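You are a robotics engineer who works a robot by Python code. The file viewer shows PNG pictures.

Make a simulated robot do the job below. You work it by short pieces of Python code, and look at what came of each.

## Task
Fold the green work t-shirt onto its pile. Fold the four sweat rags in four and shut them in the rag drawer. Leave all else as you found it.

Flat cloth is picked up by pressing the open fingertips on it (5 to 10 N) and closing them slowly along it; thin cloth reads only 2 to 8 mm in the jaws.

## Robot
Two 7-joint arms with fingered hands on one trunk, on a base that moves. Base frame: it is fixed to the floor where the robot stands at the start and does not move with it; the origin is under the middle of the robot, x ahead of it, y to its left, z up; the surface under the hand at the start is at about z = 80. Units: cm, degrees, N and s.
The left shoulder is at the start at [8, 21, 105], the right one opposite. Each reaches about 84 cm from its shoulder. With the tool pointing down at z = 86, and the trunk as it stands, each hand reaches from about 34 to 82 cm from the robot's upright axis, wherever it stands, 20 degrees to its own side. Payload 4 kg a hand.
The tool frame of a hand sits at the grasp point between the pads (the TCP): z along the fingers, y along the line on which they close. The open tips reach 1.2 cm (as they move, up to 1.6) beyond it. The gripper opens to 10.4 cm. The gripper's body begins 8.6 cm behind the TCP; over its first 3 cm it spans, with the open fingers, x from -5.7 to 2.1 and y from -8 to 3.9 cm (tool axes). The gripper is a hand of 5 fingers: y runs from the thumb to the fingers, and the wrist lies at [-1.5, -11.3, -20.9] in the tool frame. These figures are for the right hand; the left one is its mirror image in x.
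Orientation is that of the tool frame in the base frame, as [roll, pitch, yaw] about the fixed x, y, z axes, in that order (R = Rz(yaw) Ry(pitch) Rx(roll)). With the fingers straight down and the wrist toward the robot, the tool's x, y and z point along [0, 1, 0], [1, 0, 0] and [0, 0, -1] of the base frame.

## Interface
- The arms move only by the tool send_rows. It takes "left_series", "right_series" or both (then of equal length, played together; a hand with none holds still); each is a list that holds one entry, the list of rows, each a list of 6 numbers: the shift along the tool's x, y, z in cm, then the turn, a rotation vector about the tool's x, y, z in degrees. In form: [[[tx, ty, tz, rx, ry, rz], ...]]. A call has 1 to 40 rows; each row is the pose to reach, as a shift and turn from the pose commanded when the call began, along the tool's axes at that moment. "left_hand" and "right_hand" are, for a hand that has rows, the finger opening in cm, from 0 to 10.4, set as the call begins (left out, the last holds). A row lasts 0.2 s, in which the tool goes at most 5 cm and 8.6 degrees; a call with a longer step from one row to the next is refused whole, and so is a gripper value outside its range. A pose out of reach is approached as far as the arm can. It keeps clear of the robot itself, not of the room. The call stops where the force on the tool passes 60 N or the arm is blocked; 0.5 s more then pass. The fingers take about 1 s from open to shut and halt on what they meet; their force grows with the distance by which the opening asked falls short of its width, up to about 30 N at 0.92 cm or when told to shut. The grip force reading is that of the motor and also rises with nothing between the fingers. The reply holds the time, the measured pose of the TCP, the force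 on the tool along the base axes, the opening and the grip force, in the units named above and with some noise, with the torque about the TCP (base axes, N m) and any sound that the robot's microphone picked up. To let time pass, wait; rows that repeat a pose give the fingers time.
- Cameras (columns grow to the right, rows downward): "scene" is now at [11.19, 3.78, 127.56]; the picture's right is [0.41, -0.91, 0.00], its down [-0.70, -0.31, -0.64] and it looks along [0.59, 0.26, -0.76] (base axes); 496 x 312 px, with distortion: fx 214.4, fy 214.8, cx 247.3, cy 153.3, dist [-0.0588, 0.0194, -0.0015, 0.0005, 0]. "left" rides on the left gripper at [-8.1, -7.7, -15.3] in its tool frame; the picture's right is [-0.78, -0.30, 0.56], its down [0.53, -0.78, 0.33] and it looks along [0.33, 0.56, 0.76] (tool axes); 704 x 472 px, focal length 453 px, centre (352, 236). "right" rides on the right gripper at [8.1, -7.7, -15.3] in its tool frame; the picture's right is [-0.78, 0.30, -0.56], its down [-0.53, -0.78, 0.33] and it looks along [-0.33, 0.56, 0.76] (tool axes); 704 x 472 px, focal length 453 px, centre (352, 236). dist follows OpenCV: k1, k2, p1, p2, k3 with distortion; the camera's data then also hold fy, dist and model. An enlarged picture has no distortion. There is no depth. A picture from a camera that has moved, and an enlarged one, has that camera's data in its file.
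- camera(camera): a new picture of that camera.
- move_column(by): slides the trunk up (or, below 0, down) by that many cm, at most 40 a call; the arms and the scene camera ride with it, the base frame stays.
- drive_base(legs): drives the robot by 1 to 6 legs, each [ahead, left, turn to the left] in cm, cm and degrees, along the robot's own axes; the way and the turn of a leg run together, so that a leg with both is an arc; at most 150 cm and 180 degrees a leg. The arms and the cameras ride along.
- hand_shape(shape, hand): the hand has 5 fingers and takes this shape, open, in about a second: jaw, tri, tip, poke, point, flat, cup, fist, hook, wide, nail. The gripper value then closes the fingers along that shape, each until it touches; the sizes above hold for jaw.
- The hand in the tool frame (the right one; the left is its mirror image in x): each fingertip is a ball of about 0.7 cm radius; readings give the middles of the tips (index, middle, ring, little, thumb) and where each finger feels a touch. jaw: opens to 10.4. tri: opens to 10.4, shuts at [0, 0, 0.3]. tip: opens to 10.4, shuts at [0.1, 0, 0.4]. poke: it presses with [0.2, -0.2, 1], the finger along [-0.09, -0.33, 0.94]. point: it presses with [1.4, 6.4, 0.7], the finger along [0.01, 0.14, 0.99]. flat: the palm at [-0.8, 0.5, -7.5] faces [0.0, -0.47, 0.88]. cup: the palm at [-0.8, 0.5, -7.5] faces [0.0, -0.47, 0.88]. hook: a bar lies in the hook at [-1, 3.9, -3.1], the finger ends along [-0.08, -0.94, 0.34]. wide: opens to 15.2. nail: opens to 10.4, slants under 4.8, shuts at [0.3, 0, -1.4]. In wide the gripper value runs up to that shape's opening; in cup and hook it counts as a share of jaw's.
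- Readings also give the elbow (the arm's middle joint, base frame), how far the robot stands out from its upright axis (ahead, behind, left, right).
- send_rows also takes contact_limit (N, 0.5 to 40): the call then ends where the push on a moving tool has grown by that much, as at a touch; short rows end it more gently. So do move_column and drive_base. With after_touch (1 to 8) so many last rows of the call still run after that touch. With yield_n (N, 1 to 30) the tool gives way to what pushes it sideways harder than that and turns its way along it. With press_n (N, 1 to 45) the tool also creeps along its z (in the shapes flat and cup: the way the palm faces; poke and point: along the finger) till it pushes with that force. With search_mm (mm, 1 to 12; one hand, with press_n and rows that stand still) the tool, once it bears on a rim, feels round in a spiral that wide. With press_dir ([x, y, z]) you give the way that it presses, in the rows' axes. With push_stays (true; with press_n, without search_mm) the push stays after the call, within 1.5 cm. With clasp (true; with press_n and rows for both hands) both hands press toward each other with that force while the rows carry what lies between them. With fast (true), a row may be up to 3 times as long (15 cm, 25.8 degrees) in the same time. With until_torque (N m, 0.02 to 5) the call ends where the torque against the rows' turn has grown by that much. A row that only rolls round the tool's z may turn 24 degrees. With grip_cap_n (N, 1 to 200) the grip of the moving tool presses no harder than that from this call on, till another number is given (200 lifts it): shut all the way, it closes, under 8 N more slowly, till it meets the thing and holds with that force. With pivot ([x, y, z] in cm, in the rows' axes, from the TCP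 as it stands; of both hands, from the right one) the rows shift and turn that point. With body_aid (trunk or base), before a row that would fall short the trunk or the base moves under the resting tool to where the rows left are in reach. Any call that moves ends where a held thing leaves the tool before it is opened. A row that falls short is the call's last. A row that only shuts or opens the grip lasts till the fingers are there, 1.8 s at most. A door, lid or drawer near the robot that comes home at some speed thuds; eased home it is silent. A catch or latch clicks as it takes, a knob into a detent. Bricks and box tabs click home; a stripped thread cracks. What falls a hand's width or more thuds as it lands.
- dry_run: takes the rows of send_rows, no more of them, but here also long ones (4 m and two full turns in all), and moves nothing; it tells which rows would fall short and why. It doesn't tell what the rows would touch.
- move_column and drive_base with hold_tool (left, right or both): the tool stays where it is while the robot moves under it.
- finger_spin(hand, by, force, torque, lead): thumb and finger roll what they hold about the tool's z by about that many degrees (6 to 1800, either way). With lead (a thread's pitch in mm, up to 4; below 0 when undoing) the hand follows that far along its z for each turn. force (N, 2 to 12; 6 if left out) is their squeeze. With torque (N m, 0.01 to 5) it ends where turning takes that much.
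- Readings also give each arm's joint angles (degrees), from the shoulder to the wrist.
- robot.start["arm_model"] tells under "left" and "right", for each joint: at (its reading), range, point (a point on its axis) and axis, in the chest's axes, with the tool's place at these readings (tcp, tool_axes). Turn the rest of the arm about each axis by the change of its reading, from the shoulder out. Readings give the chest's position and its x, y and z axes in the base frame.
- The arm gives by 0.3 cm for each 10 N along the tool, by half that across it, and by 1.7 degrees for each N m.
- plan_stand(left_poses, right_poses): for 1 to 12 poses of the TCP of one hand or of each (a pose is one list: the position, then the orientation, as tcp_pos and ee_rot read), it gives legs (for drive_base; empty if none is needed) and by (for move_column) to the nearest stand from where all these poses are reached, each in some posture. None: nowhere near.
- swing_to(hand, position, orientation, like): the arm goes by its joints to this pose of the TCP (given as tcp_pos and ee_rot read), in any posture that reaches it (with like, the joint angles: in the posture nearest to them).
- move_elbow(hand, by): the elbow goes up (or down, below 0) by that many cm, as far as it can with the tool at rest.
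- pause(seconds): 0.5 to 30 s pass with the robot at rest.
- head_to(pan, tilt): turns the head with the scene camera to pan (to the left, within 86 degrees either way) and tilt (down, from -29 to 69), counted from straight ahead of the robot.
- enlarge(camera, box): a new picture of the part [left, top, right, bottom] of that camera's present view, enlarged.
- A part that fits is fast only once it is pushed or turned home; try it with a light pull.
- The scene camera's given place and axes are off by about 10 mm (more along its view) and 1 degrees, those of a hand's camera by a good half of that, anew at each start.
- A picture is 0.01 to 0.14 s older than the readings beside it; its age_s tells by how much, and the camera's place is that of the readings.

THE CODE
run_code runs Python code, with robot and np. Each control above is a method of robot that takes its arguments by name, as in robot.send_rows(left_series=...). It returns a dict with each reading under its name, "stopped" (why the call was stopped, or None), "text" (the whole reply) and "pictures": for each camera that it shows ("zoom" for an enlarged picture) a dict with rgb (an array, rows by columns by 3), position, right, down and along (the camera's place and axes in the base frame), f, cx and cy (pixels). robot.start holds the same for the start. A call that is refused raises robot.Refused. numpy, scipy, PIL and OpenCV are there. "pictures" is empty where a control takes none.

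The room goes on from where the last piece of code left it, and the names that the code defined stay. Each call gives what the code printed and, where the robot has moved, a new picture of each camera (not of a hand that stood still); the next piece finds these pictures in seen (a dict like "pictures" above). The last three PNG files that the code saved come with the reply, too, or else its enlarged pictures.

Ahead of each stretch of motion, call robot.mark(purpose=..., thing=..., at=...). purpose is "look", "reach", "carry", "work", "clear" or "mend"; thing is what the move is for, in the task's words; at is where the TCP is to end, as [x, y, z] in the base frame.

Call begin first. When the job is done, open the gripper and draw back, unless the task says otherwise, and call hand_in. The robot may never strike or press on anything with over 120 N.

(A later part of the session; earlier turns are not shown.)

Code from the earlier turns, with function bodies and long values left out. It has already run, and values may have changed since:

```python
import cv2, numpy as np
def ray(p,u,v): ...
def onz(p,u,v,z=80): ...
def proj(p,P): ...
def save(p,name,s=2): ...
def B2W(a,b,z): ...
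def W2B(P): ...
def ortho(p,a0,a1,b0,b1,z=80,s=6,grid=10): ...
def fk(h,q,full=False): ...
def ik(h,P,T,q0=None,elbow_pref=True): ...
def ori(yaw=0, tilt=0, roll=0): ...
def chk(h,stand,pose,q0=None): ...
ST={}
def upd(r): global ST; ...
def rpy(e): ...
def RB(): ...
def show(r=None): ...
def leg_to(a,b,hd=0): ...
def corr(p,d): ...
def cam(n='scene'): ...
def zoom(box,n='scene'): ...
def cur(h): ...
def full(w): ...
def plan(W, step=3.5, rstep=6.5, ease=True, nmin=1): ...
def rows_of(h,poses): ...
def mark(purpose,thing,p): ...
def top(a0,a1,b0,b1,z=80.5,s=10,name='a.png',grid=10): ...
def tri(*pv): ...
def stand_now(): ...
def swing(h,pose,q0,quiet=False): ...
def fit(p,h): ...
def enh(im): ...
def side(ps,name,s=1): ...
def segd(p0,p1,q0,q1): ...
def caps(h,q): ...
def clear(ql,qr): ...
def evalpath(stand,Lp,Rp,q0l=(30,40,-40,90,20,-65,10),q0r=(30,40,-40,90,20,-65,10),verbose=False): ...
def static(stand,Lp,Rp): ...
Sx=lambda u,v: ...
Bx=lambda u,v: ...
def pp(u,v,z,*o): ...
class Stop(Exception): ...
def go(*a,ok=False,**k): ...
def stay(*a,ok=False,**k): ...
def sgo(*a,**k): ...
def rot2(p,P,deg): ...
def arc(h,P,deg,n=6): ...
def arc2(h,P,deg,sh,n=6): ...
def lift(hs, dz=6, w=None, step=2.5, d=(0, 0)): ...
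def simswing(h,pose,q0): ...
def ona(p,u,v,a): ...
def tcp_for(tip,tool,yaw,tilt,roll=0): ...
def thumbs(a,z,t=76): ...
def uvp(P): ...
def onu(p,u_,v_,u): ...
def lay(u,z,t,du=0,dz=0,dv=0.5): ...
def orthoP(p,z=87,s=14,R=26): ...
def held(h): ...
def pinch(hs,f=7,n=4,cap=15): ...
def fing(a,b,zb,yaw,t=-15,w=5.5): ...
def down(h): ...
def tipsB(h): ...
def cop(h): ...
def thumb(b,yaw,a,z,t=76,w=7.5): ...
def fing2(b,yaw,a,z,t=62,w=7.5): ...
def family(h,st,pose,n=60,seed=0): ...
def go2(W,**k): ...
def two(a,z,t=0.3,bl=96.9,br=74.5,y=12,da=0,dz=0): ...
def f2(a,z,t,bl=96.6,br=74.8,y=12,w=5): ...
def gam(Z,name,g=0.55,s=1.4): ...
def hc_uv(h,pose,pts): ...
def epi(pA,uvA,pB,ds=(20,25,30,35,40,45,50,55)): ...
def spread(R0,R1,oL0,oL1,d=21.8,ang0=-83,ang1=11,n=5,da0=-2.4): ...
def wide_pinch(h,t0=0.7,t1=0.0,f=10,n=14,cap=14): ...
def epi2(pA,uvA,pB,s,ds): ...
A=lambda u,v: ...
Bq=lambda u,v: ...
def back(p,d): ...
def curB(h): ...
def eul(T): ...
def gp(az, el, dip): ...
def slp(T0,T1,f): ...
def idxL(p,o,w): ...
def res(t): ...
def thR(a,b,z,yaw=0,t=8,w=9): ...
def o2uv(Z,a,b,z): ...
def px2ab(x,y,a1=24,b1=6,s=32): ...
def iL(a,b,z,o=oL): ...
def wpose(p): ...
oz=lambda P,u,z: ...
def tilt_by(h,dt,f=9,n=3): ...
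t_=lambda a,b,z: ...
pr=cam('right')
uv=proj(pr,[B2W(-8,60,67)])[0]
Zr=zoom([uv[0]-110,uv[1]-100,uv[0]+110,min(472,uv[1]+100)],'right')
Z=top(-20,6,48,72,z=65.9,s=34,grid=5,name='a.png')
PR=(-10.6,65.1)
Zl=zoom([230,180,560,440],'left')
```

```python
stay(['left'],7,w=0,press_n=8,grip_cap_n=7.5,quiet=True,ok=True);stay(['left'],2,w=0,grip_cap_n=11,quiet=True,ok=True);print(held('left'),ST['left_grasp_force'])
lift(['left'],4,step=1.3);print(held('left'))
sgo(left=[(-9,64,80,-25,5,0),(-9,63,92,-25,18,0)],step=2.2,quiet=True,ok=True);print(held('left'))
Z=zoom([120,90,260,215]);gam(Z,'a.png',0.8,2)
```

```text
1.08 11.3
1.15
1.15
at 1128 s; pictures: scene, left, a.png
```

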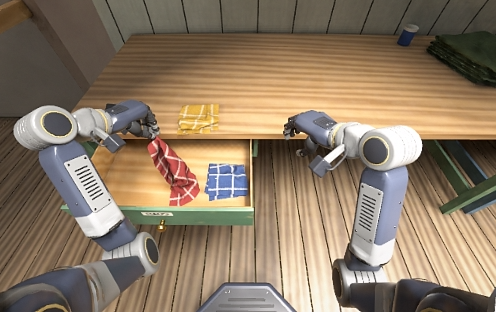

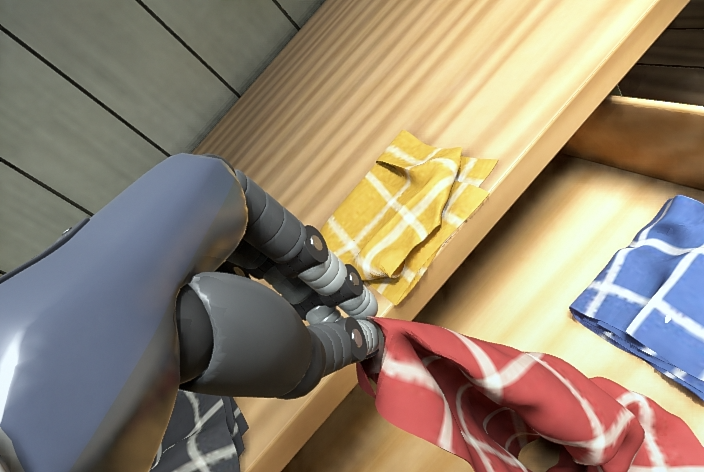

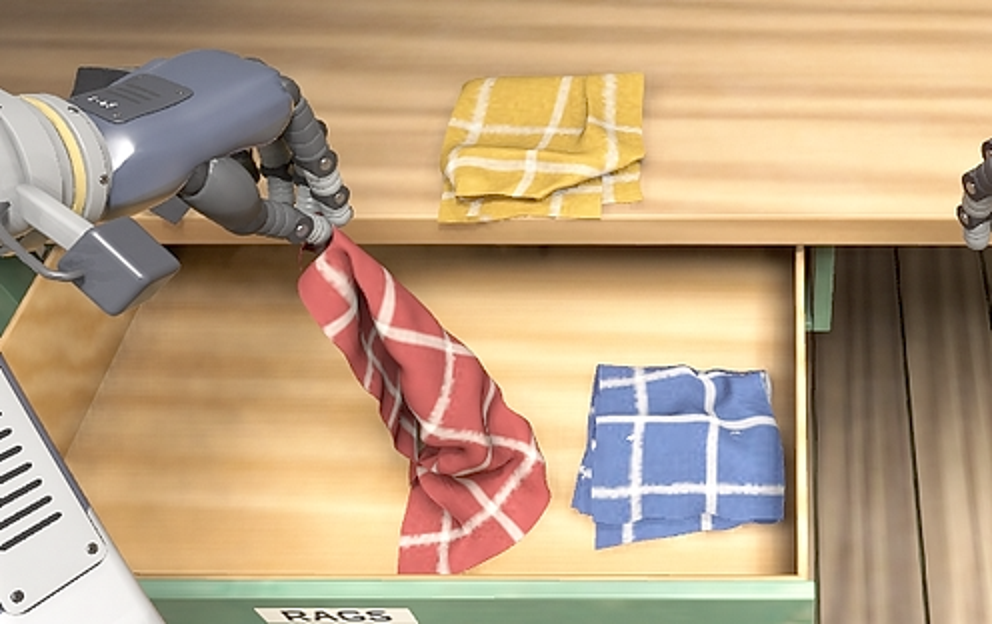

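```python
mark('mend','red sweat rag',(-8,0,122))
upd(robot.move_column(by=24))
sgo(left=[(-12,55,120,-40,24,0),(-15,44,122,-60,28,0)],right=[(-16,20,108,25,30,0),(-19,16,104,22,40,0)],step=3,quiet=True,ok=True)
upd(robot.drive_base(legs=[leg_to(-52.6,-6,0)]))
print(stand_now(),curB('left'),curB('right'),held('left'))
Z=zoom([180,105,290,235]);save(Z,'a.png',2)
```

```text
(np.float64(-52.78881512339625), np.float64(-6.207185597921476), np.float64(0.4499999999999993), np.float64(134.62)) [ -7.56  -0.08 122.21 -59.85  28.     0.1 ] [-11.45 -28.04 104.11  22.15  40.1    0.1 ] 1.11
at 1138 s; pictures: scene, right, left, a.png
```

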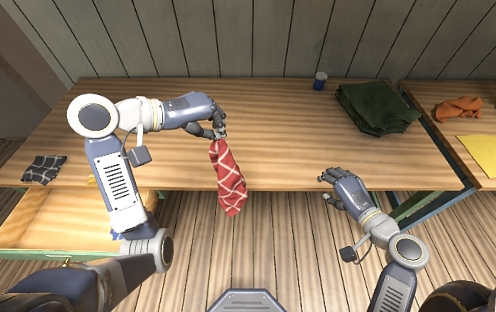

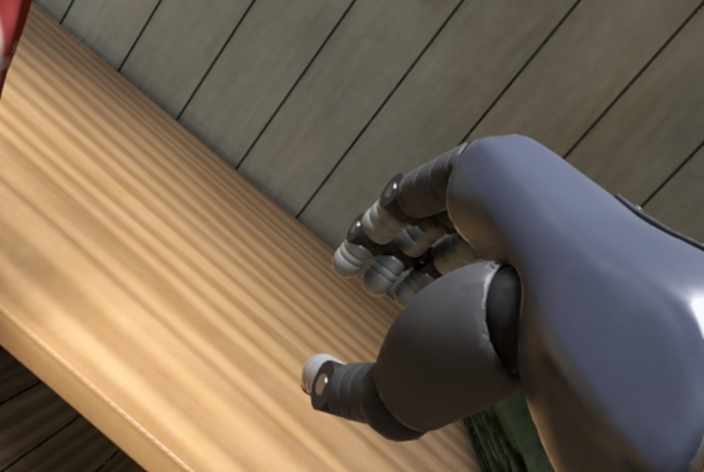

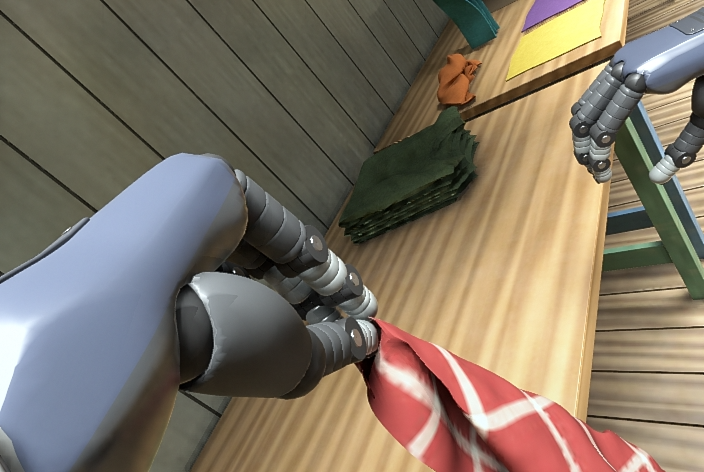

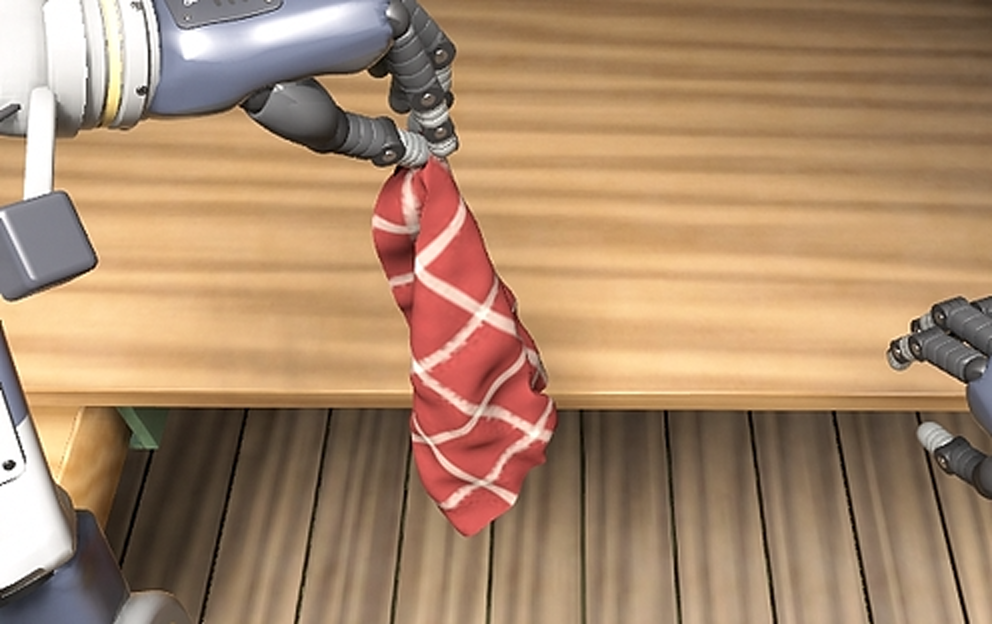

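```python
print(np.round(ona(Z,234,267,-8),1))
mark('reach','red sweat rag',(-10,-6,100))
sgo(right=[(-13,-20,101,55,50,0)],step=3,quiet=True,ok=True)
pr=cam('right');gam(pr,'a.png',0.7,1.5);Z=zoom([200,130,270,225]);save(Z,'b.png',2)
```

```text
[-8.   1.4 73.4]
at 1141 s; pictures: scene, right, a.png, b.png
```

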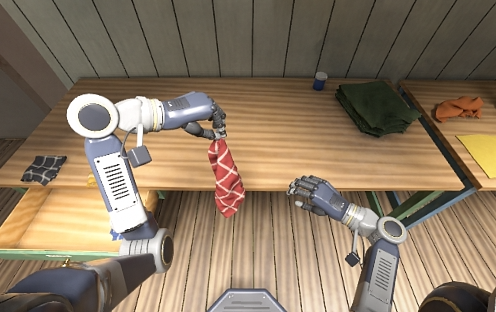

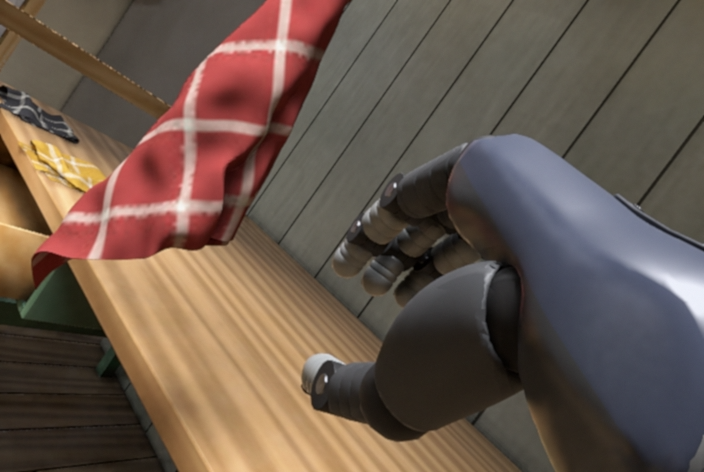

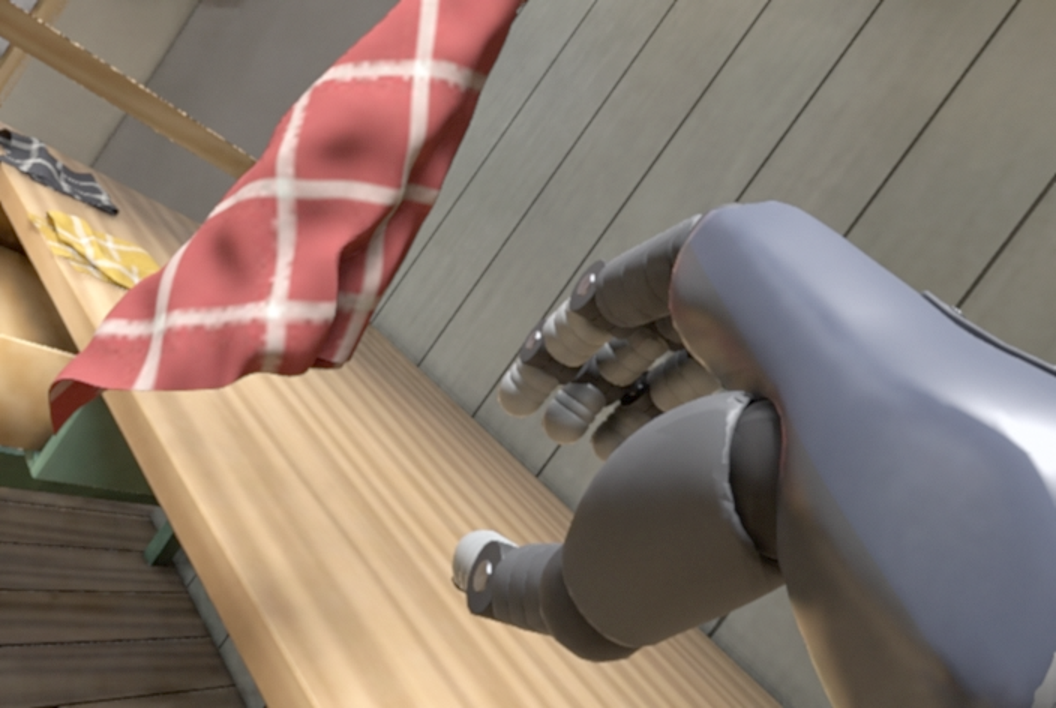

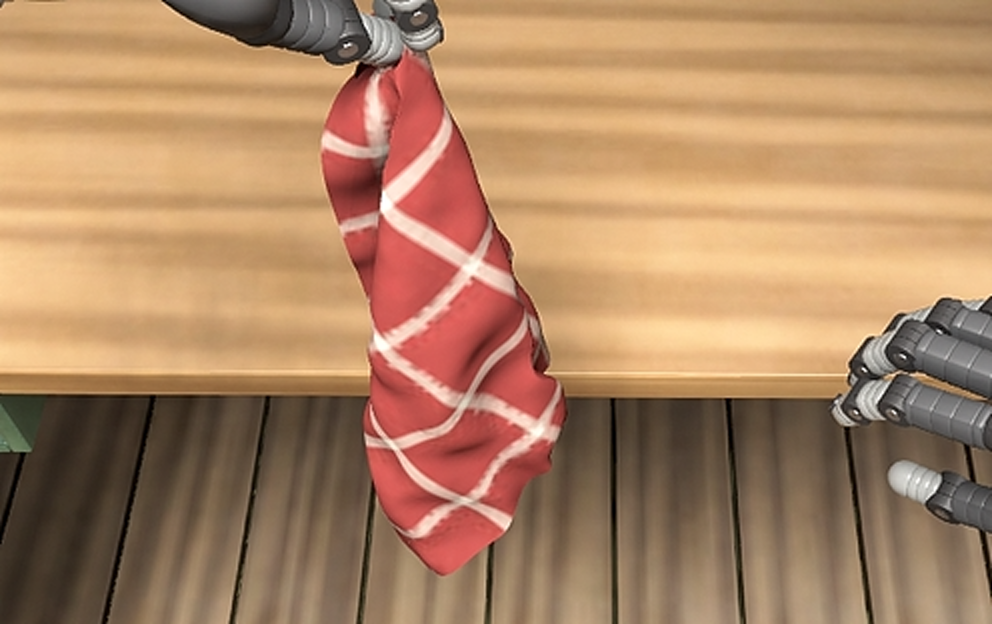

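```python
c=curB('left');print(ST['left_joint angles'])
for P in[(-8,2,122),(-6,6,120)]:
  for o in[(20,28,0),(50,28,0),(50,10,0),(80,10,0),(80,0,-20),(100,0,-30),(60,45,0)]:
    path=[tuple(c+(np.array((*P,*o))-c)*f) for f in np.linspace(.1,1,10)]
    print(P,o,evalpath(stand_now(),path,[tuple(curB('right'))]*10,ST['left_joint angles'],ST['right_joint angles']))
Zl=zoom([330,280,704,472],'left');gam(Zl,'a.png',0.7,1.4)
```

```text
[1.0, 34.1, 5.5, 115.0, 55.1, -101.8, -30.1]
(-8, 2, 122) (20, 28, 0) [ 0.   7.1 19.2  2.3]
(-8, 2, 122) (50, 28, 0) [ 0.   0.  16.6  2.3]
(-8, 2, 122) (50, 10, 0) [ 0.   0.  15.   1.1]
(-8, 2, 122) (80, 10, 0) [ 0.   0.   9.6 -0.6]
(-8, 2, 122) (80, 0, -20) [ 0.   0.  11.9 -0.8]
(-8, 2, 122) (100, 0, -30) [ 0.   0.  10.2 -2. ]
(-8, 2, 122) (60, 45, 0) [ 0.   0.  14.5  2.3]
(-6, 6, 120) (20, 28, 0) [ 0.  14.2 23.6  2.3]
(-6, 6, 120) (50, 28, 0) [ 0.   0.  20.4  2.3]
(-6, 6, 120) (50, 10, 0) [ 0.   0.  19.8  2.3]
(-6, 6, 120) (80, 10, 0) [ 0.   0.  14.   1.4]
(-6, 6, 120) (80, 0, -20) [ 0.   0.  16.3  1.8]
(-6, 6, 120) (100, 0, -30) [ 0.   0.  14.6  0.6]
(-6, 6, 120) (60, 45, 0) [ 0.   1.  15.9  2.3]
at 1141 s; pictures: a.png
```

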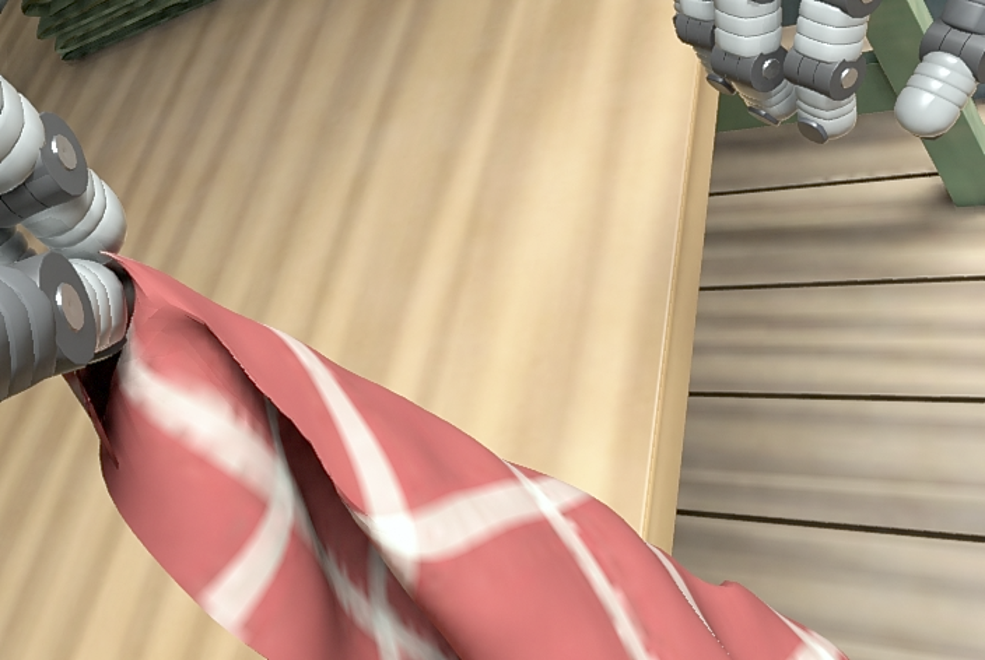

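```python
mark('mend','red sweat rag',(-6,5,120))
sgo(left=[(-6,5,120,42,28,0)],rstep=7,quiet=True,ok=True)
stay(['left'],3,quiet=True,ok=True)
print(curB('left'),held('left'),ST['left_joint angles'])
pr=cam('right');gam(pr,'a.png',0.7,1.5);Z=zoom([170,120,260,225]);save(Z,'b.png',2)
```

```text
[ -6.03   5.23 119.99  42.25  28.2    0.2 ] 1.06 [-37.0, 33.5, -8.2, 108.0, -67.6, -109.9, 41.9]
at 1146 s; pictures: scene, left, a.png, b.png
```

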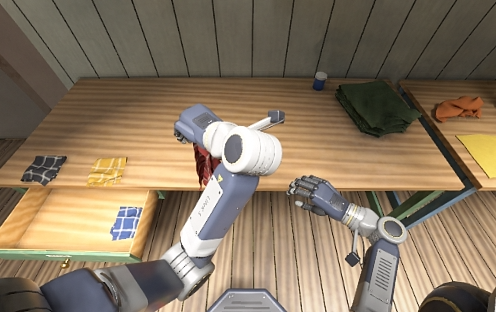

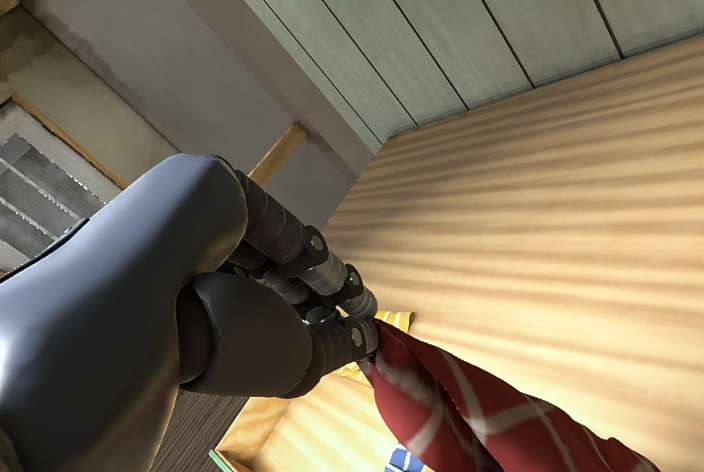

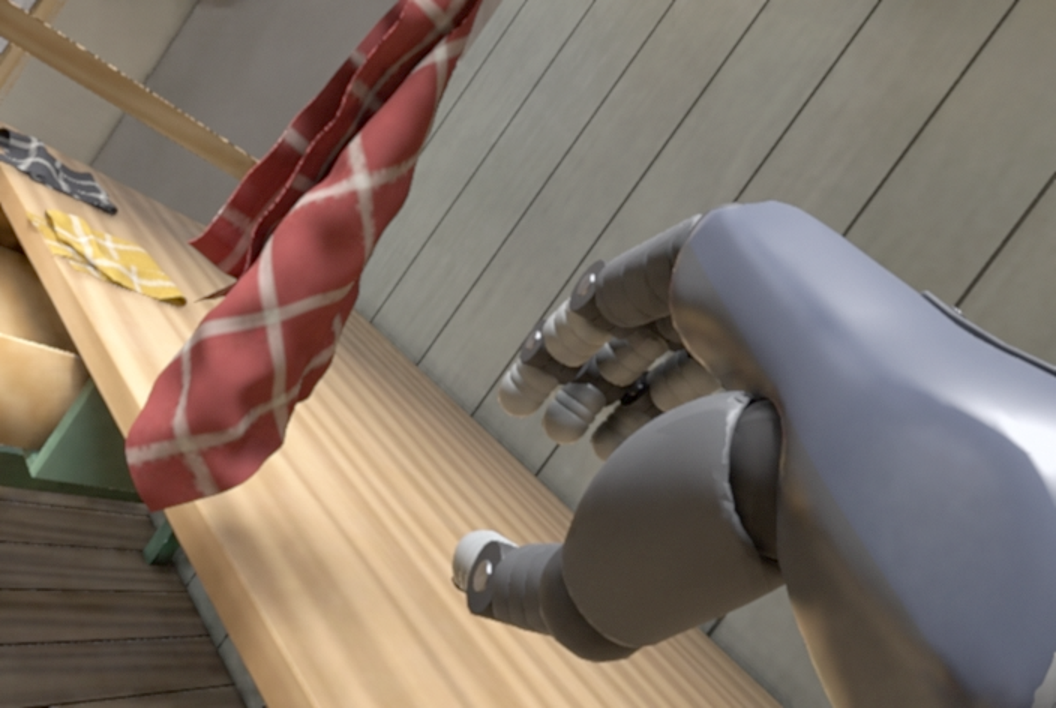

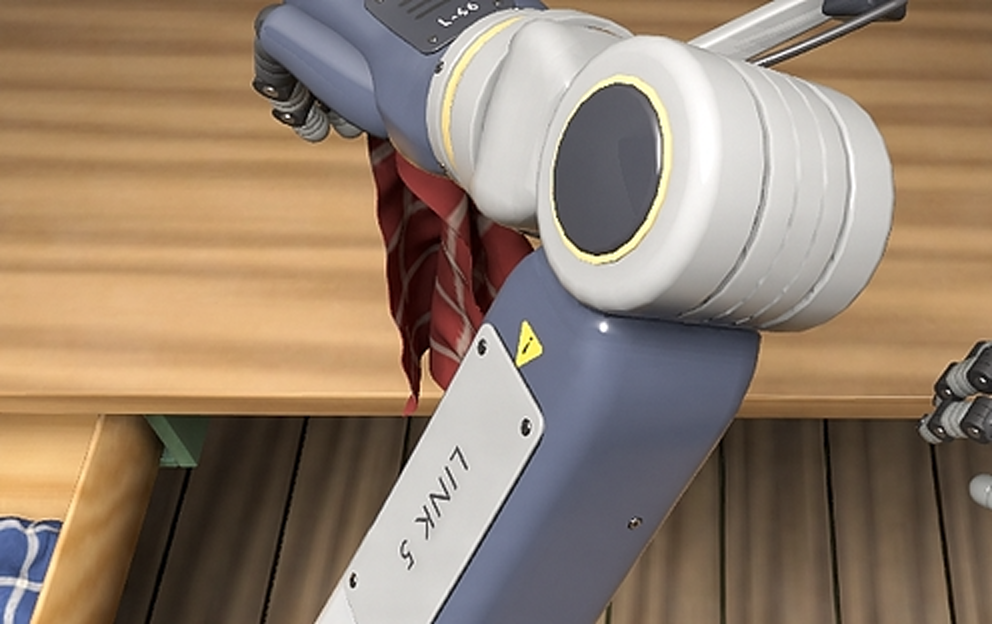

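```python
c=curB('left');T0=ori(*c[3:])
for P in[(-4,6,118),(0,6,118),(-4,12,118)]:
  for o in[(85,15,0),(100,10,0),(100,20,-20),(115,0,0),(115,10,-20),(125,-10,-10)]:
    path=[(*(c[:3]+(np.array(P)-c[:3])*f),*eul(slp(T0,ori(*o),f))) for f in np.linspace(.125,1,8)]
    Rg=(P[0]-3,P[1]-5,P[2]-21,-15,0,76)
    e=evalpath(stand_now(),path,None,ST['left_joint angles'])
    e2=evalpath(stand_now(),path,[tuple(curB('right'))]*4+[Rg]*4,ST['left_joint angles'],ST['right_joint angles'])
    print(P,o,e,e2)
```

```text
(-4, 6, 118) (85, 15, 0) [ 0.   0.  99.   2.2] [0.  0.  7.4 2.2]
(-4, 6, 118) (100, 10, 0) [ 0.   0.  99.   1.6] [0.  0.  7.7 1.6]
(-4, 6, 118) (100, 20, -20) [ 0.   0.  99.   0.9] [0.  0.  6.6 0.9]
(-4, 6, 118) (115, 0, 0) [ 0.   0.  99.   1.3] [0.  0.  9.  1.3]
(-4, 6, 118) (115, 10, -20) [ 0.   0.  99.   0.9] [0.  0.  7.4 0.9]
(-4, 6, 118) (125, -10, -10) [ 0.   0.  99.   1.1] [0.  0.  9.  1.1]
(0, 6, 118) (85, 15, 0) [ 0.   0.  99.   3.6] [0.  0.  8.8 2.3]
(0, 6, 118) (100, 10, 0) [ 0.   0.  99.   2.9] [0.  0.  9.4 2.3]
(0, 6, 118) (100, 20, -20) [ 0.   0.  99.   3.1] [0.  0.  8.  2.3]
(0, 6, 118) (115, 0, 0) [ 0.   0.  99.   2.5] [ 0.   0.  10.8  2.3]
(0, 6, 118) (115, 10, -20) [ 0.   0.  99.   2.4] [0.  0.  8.9 2.3]
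(0, 6, 118) (125, -10, -10) [ 0.   0.  99.   2.4] [ 0.   0.  10.8  2.3]
(-4, 12, 118) (85, 15, 0) [ 0.   0.  99.   3.9] [0.1 0.  5.  2.3]
(-4, 12, 118) (100, 10, 0) [ 0.   0.  99.   3.2] [0.1 0.  5.6 2.3]
(-4, 12, 118) (100, 20, -20) [ 0.   0.  99.   3.1] [0.1 0.  4.8 2.3]
(-4, 12, 118) (115, 0, 0) [ 0.   0.  99.   2.7] [0.1 0.  7.  2.3]
(-4, 12, 118) (115, 10, -20) [ 0.   0.  99.   2.6] [0.1 0.  5.7 2.3]
(-4, 12, 118) (125, -10, -10) [ 0.   0.  99.   2.6] [0.1 0.  7.1 2.3]
at 1146 s; pictures: none, as the robot has not moved
```

```python
Lt=(-1,5,119,110,18,-10)
sgo(left=[(*(c[:3]+(np.array(Lt[:3])-c[:3])*f),*eul(slp(T0,ori(*Lt[3:]),f))) for f in(.5,1)],rstep=6,quiet=True,ok=True)
stay(['left'],4,quiet=True,ok=True)
print(curB('left'),held('left'),ST['left_joint angles'],ST['left_elbow'])
pr=cam('right');gam(pr,'a.png',0.7,1.5);Z=zoom([180,110,270,215]);save(Z,'b.png',2)
```

```text
[ -0.97   4.78 118.88 109.55  18.1   -9.8 ] 1.06 [-52.5, 79.3, 63.5, 47.1, -120.8, -115.2, 105.6] [11.33, -5.81, 128.0]
at 1151 s; pictures: scene, left, a.png, b.png
```

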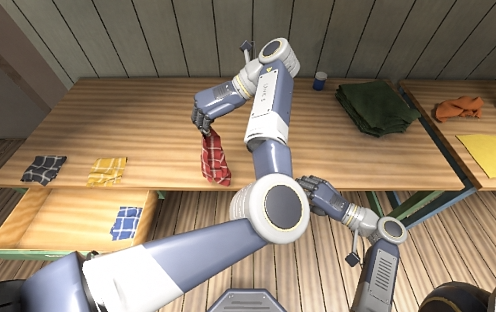

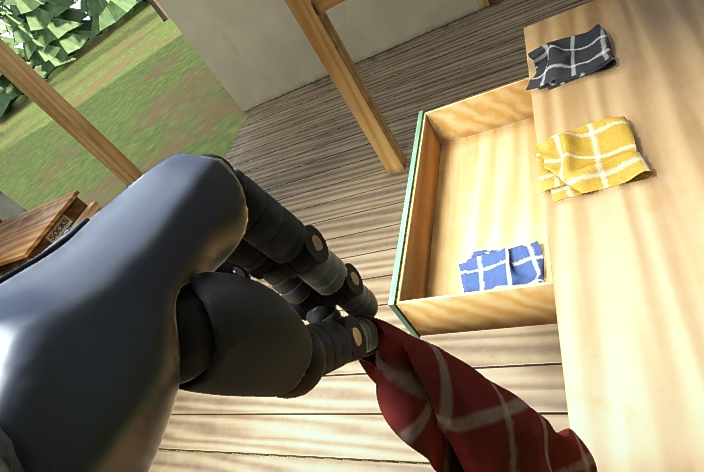

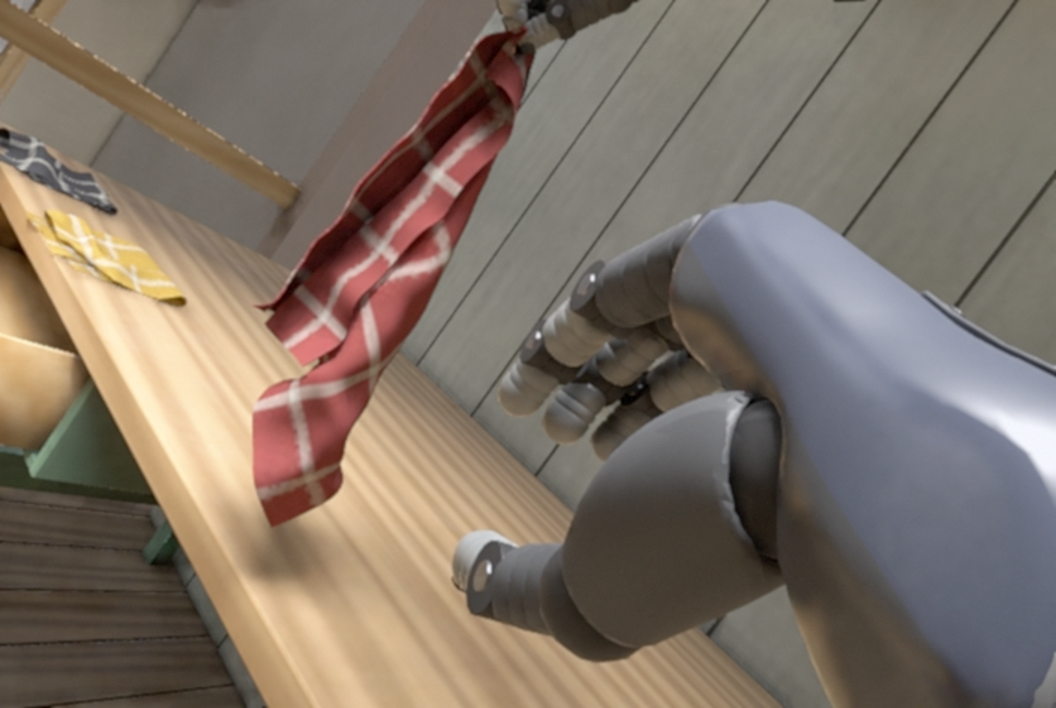

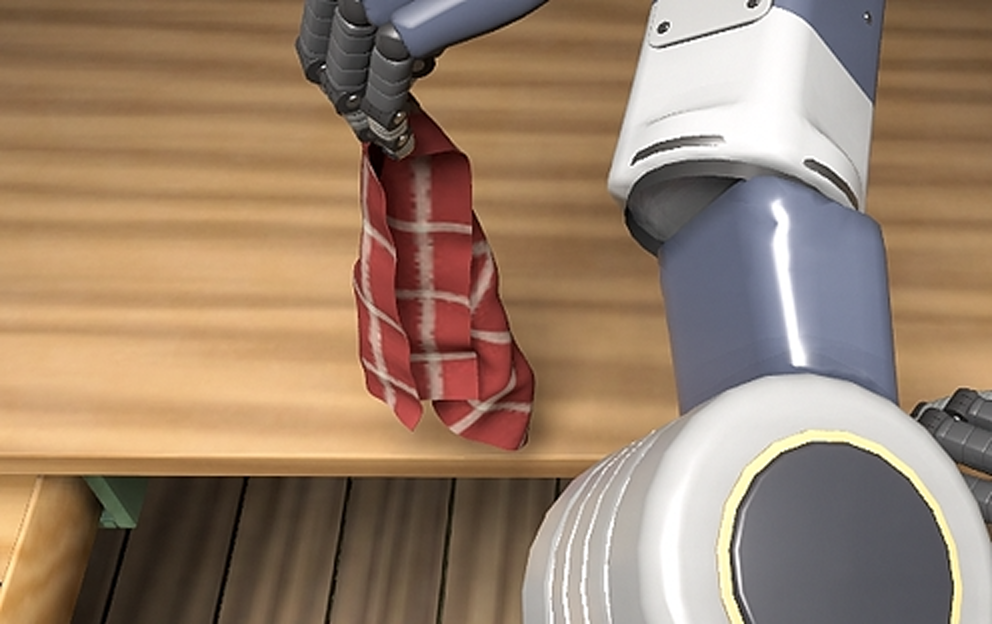

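```python
Zr=zoom([150,130,320,360],'right');gam(Zr,'a.png',0.6,1.8);Z=zoom([200,150,240,192]);gam(Z,'b.png',0.6,2.6)
```

```text
at 1151 s; pictures: a.png, b.png
```

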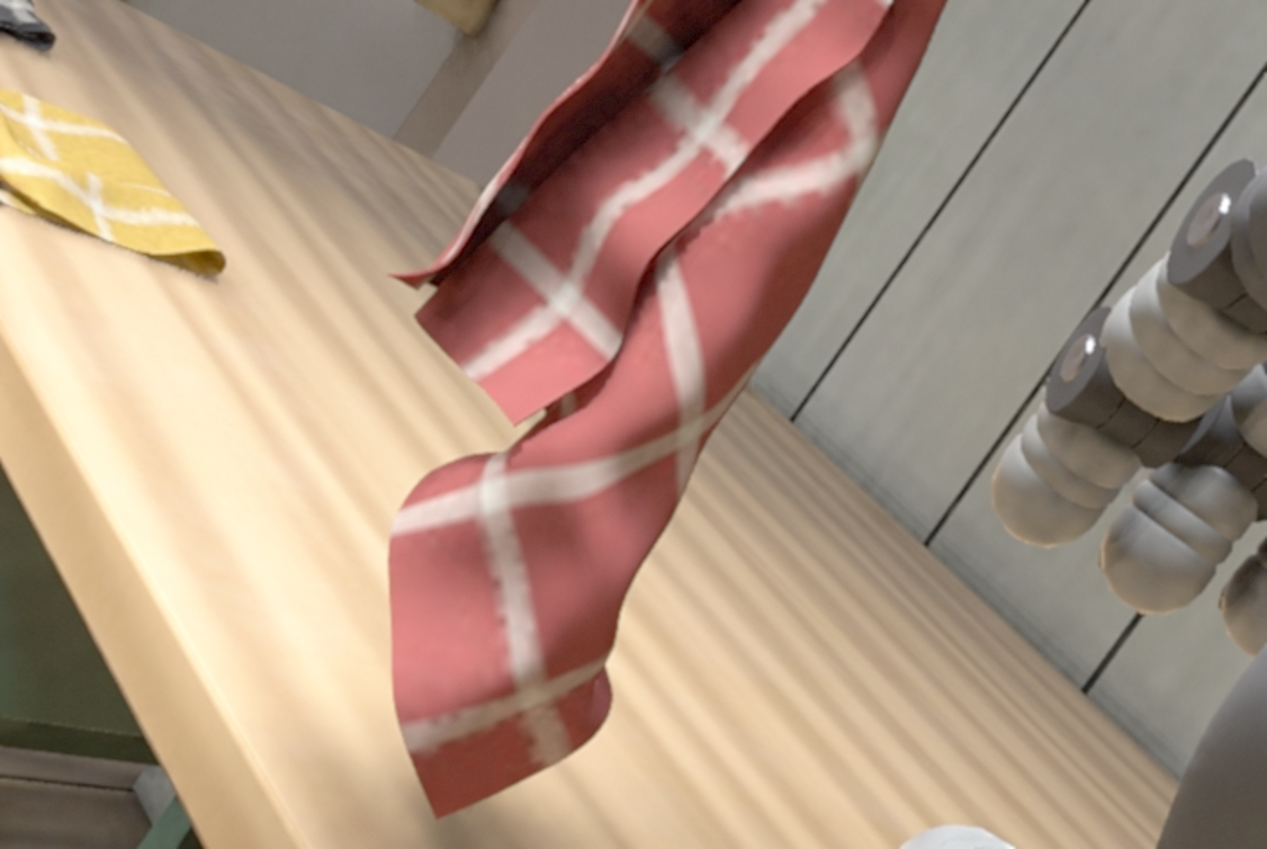

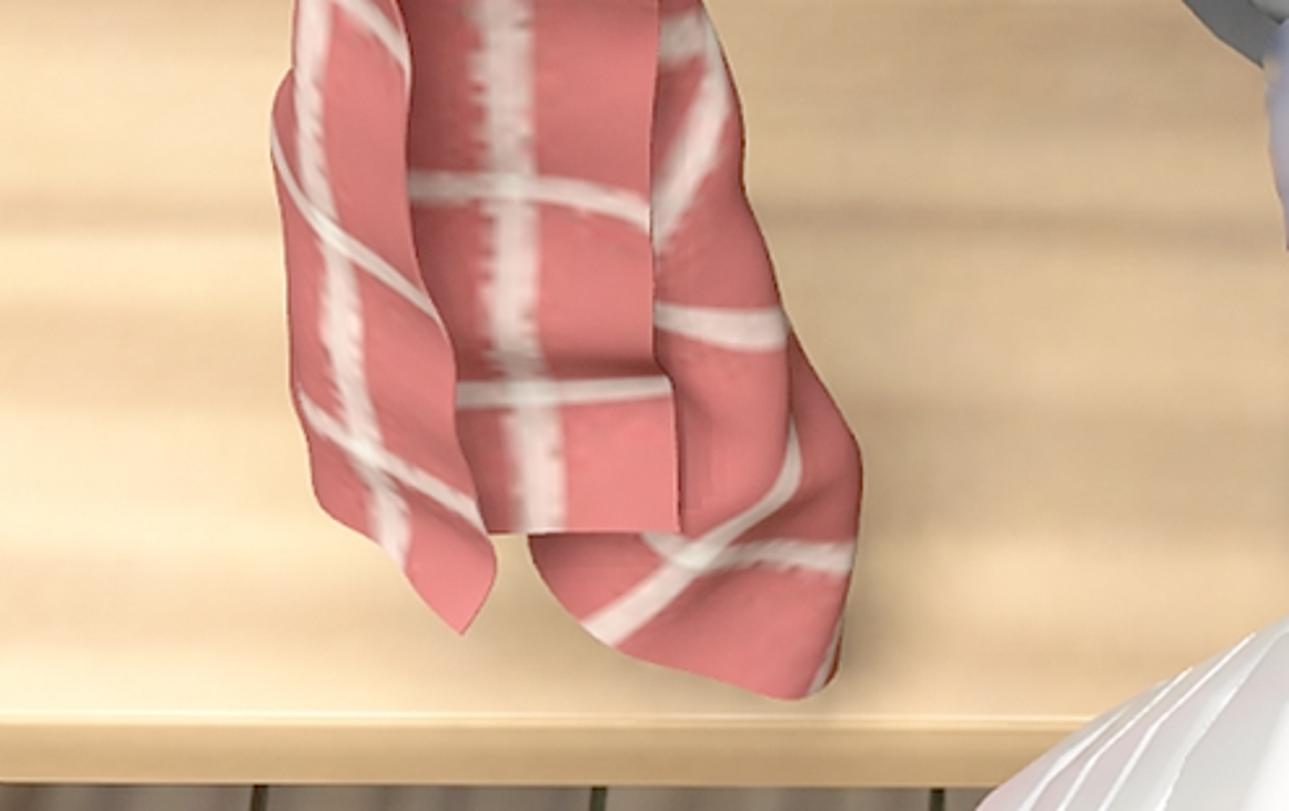

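```python
for n,r_,s_ in[('X11',(567,300),(530,390)),('tip',(515,424),(680,530)),('Ea',(617,352),(670,385)),('X21',(705,130),(513,188)),('Eb',(738,165),(652,215)),('Ec',(468,375),(545,531)),('lobe1',(495,495),(697,555)),('lobe2',(690,435),(795,440)),('lobe3',(680,330),(760,328)),('lobe4',(780,188),(690,165)),('c1tip',(390,275),(463,632)),('lobe_e',(395,525),(597,635))]:
    print(n,np.round(tri((Zr,np.array(r_)/1.8),(Z,np.array(s_)/2.6)),1))
```

```text
X11 [-0.8  5.1 96.9  0.1]
tip [-2.   2.6 94.2  0. ]
Ea [-0.6  2.6 96.8  0.1]
X21 [ -0.5   4.7 102.5   0. ]
Eb [ -1.    2.4 102.4   0. ]
Ec [-2.   5.  94.1  0. ]
lobe1 [-1.3  2.5 92.3  0.1]
lobe2 [-0.6 -0.  96.2  0.9]
lobe3 [-0.6  1.  98.4  0.1]
lobe4 [ -0.    1.8 102.5   0. ]
c1tip [-4.8  6.  95.5  0.1]
lobe_e [-1.6  4.6 89.9  0.1]
at 1151 s; pictures: none, as the robot has not moved
```

```python
Zr=zoom([220,10,380,220],'right');gam(Zr,'a.png',0.55,1.8);Z=zoom([198,125,238,170]);gam(Z,'b.png',0.55,2.6)
```

```text
at 1151 s; pictures: a.png, b.png
```

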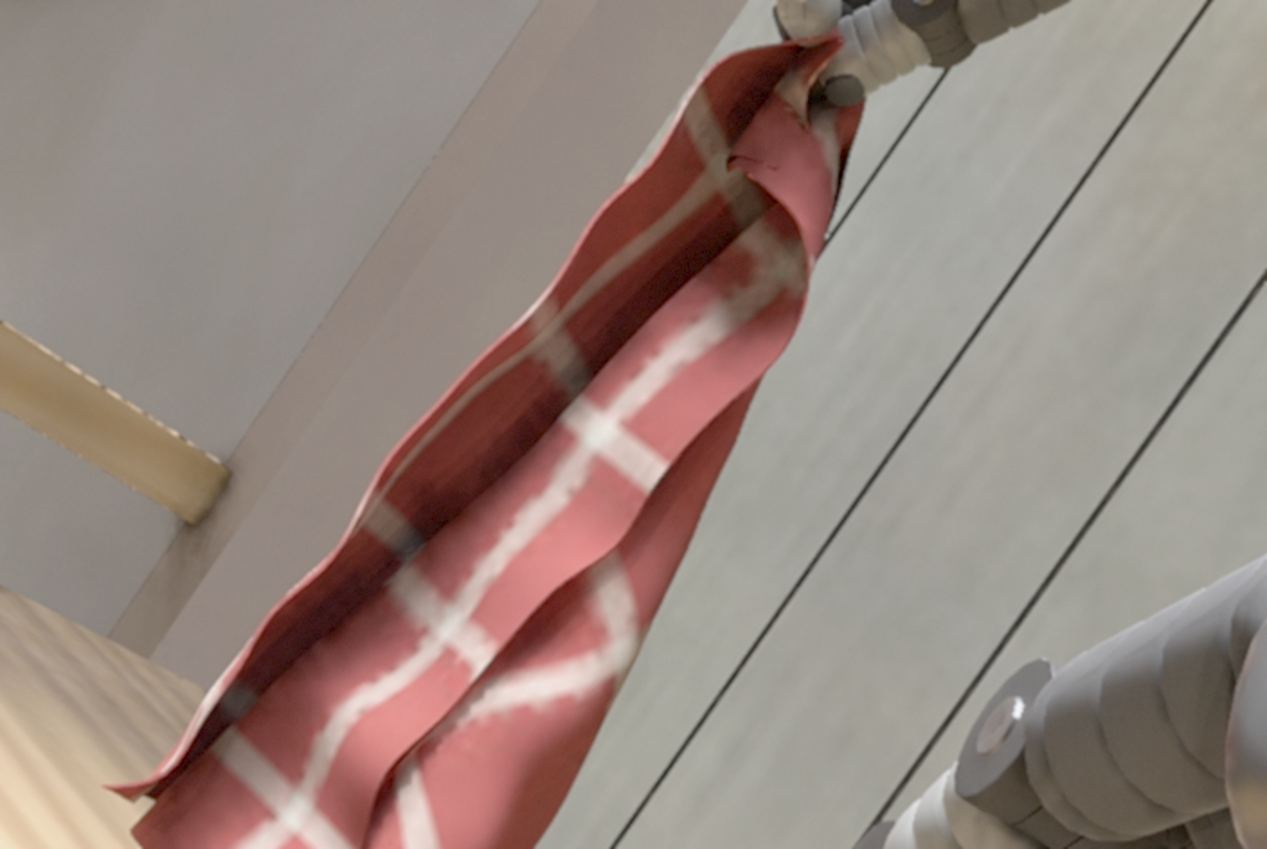

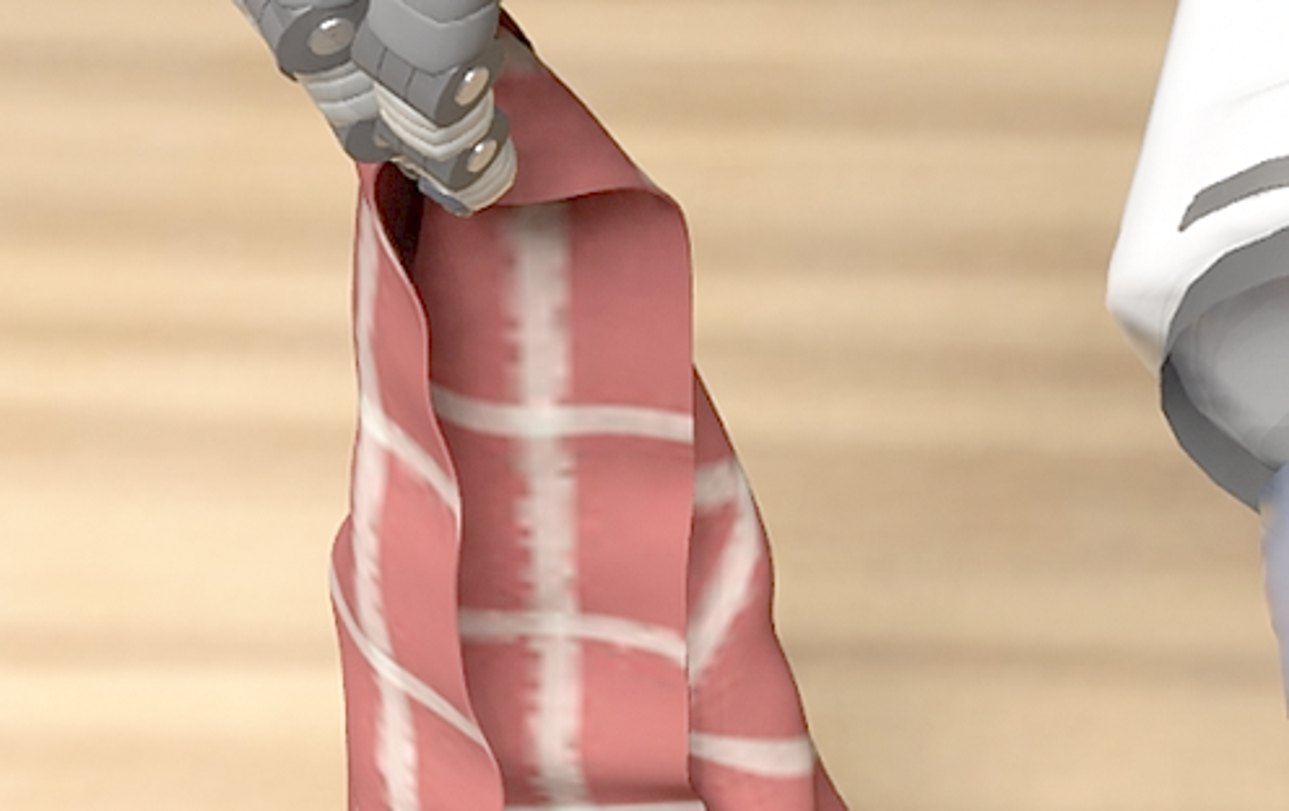

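```python
for n,r_,s_ in[('X31',(600,430),(545,422)),('Ed',(657,480),(692,428)),('Ee',(808,275),(672,198)),('lobeX',(625,650),(742,490)),('lobe5',(600,570),(700,490))]:
    print(n,np.round(tri((Zr,np.array(r_)/1.8),(Z,np.array(s_)/2.6)),1))
print('lobe sil');epi2(Zr,np.array((715,470))/1.8,Z,2.6,[30,32,34,36,38])
```

```text
X31 [ -0.6   4.1 108.2   0. ]
Ed [ -0.5   1.8 108.    0. ]
Ee [ -0.4   1.5 113.5   0. ]
lobeX [  1.1   1.3 104.4   0.1]
lobe5 [ -0.1   1.9 105.7   0.1]
lobe sil
   30 [ -8.   -7.5 107.8] [1251.  813.]
   32 [ -6.6  -6.  108. ] [1158.  733.]
   34 [ -5.2  -4.6 108.2] [1067.  654.]
   36 [ -3.9  -3.1 108.3] [978. 577.]
   38 [ -2.5  -1.7 108.5] [892. 502.]
at 1151 s; pictures: none, as the robot has not moved
```

```python
def idxR(p,o,w): return (*(np.array(p,float)-ori(*o)@np.array([0.6,w/2+0.7,0.35])),*o)
oR=(-12,0,90)
W1=[(-7,-11,106,15,22,50),idxR((0.2,-4,111.8),oR,4),idxR((0.55,0.5,111.8),oR,4)]
W2=[idxR((0.55,3.6,111.8),oR,4),idxR((0.2,4.2,104),oR,3),idxR((0.1,4.8,97.6),(-10,0,84),2.2)]
cl=tuple(curB('left'))
for k in range(1,7): print(np.round((W1+W2)[k-1],1),evalpath(stand_now(),[cl]*k,(W1+W2)[:k],ST['left_joint angles'],ST['right_joint angles']))
d=go(right=W1+W2,dry=True)
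```

```text
[ -7 -11 106  15  22  50] [0.  0.1 5.5 1.9]
[ -2.5  -3.8 111.2 -12.    0.   90. ] [0.  0.1 5.5 1.8]
[ -2.2   0.7 111.2 -12.    0.   90. ] [0.  0.1 2.8 1.8]
[ -2.2   3.8 111.2 -12.    0.   90. ] [0.  0.1 1.8 1.8]
[ -2.    4.3 103.4 -12.    0.   90. ] [0.  0.1 1.8 1.8]
[ -1.7   4.7  97.  -10.    0.   84. ] [0.  0.1 1.8 1.8]
dry 28 rows: every row is in reach
right fingertips at the last pose, as now bent (base frame): [[34.0, 17.2, 97.4], [34.2, 17.1, 95.7], [34.4, 16.5, 94.1], [34.7, 15.2, 92.7], [29.2, 16.2, 96.8]]
at 1151 s; pictures: scene
```

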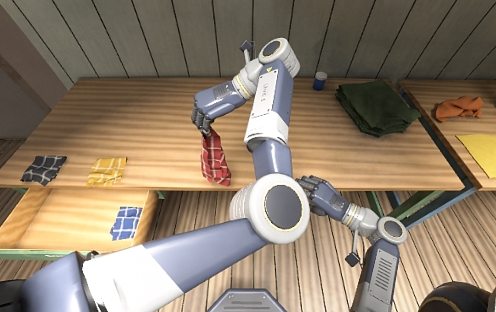

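```python
mark('reach','red sweat rag',(-1.7,4.7,97))
sgo(right=[(-7,-11,105,15,22,50),idxR((0.2,-4,110.5),oR,4),idxR((0.55,0.3,111.2),oR,4)],rh=4,step=2.5,quiet=True,ok=True)
print(tipsB('right'),ST['right_wrist_force'],ST['left_wrist_force'])
pr=cam('right');gam(pr,'a.png',0.6,1.5);Z=zoom([195,120,250,180]);gam(Z,'b.png',0.6,2)
```

```text
[[  0.4   0.4 111.2]
 [  0.3   0.4 109.4]
 [  0.4   0.  107.9]
 [  0.2  -1.3 106.2]
 [ -5.    1.5 110.6]] [-0.2, 0.0, 0.9] [-0.3, 0.7, 0.0]
at 1156 s; pictures: scene, right, a.png, b.png
```

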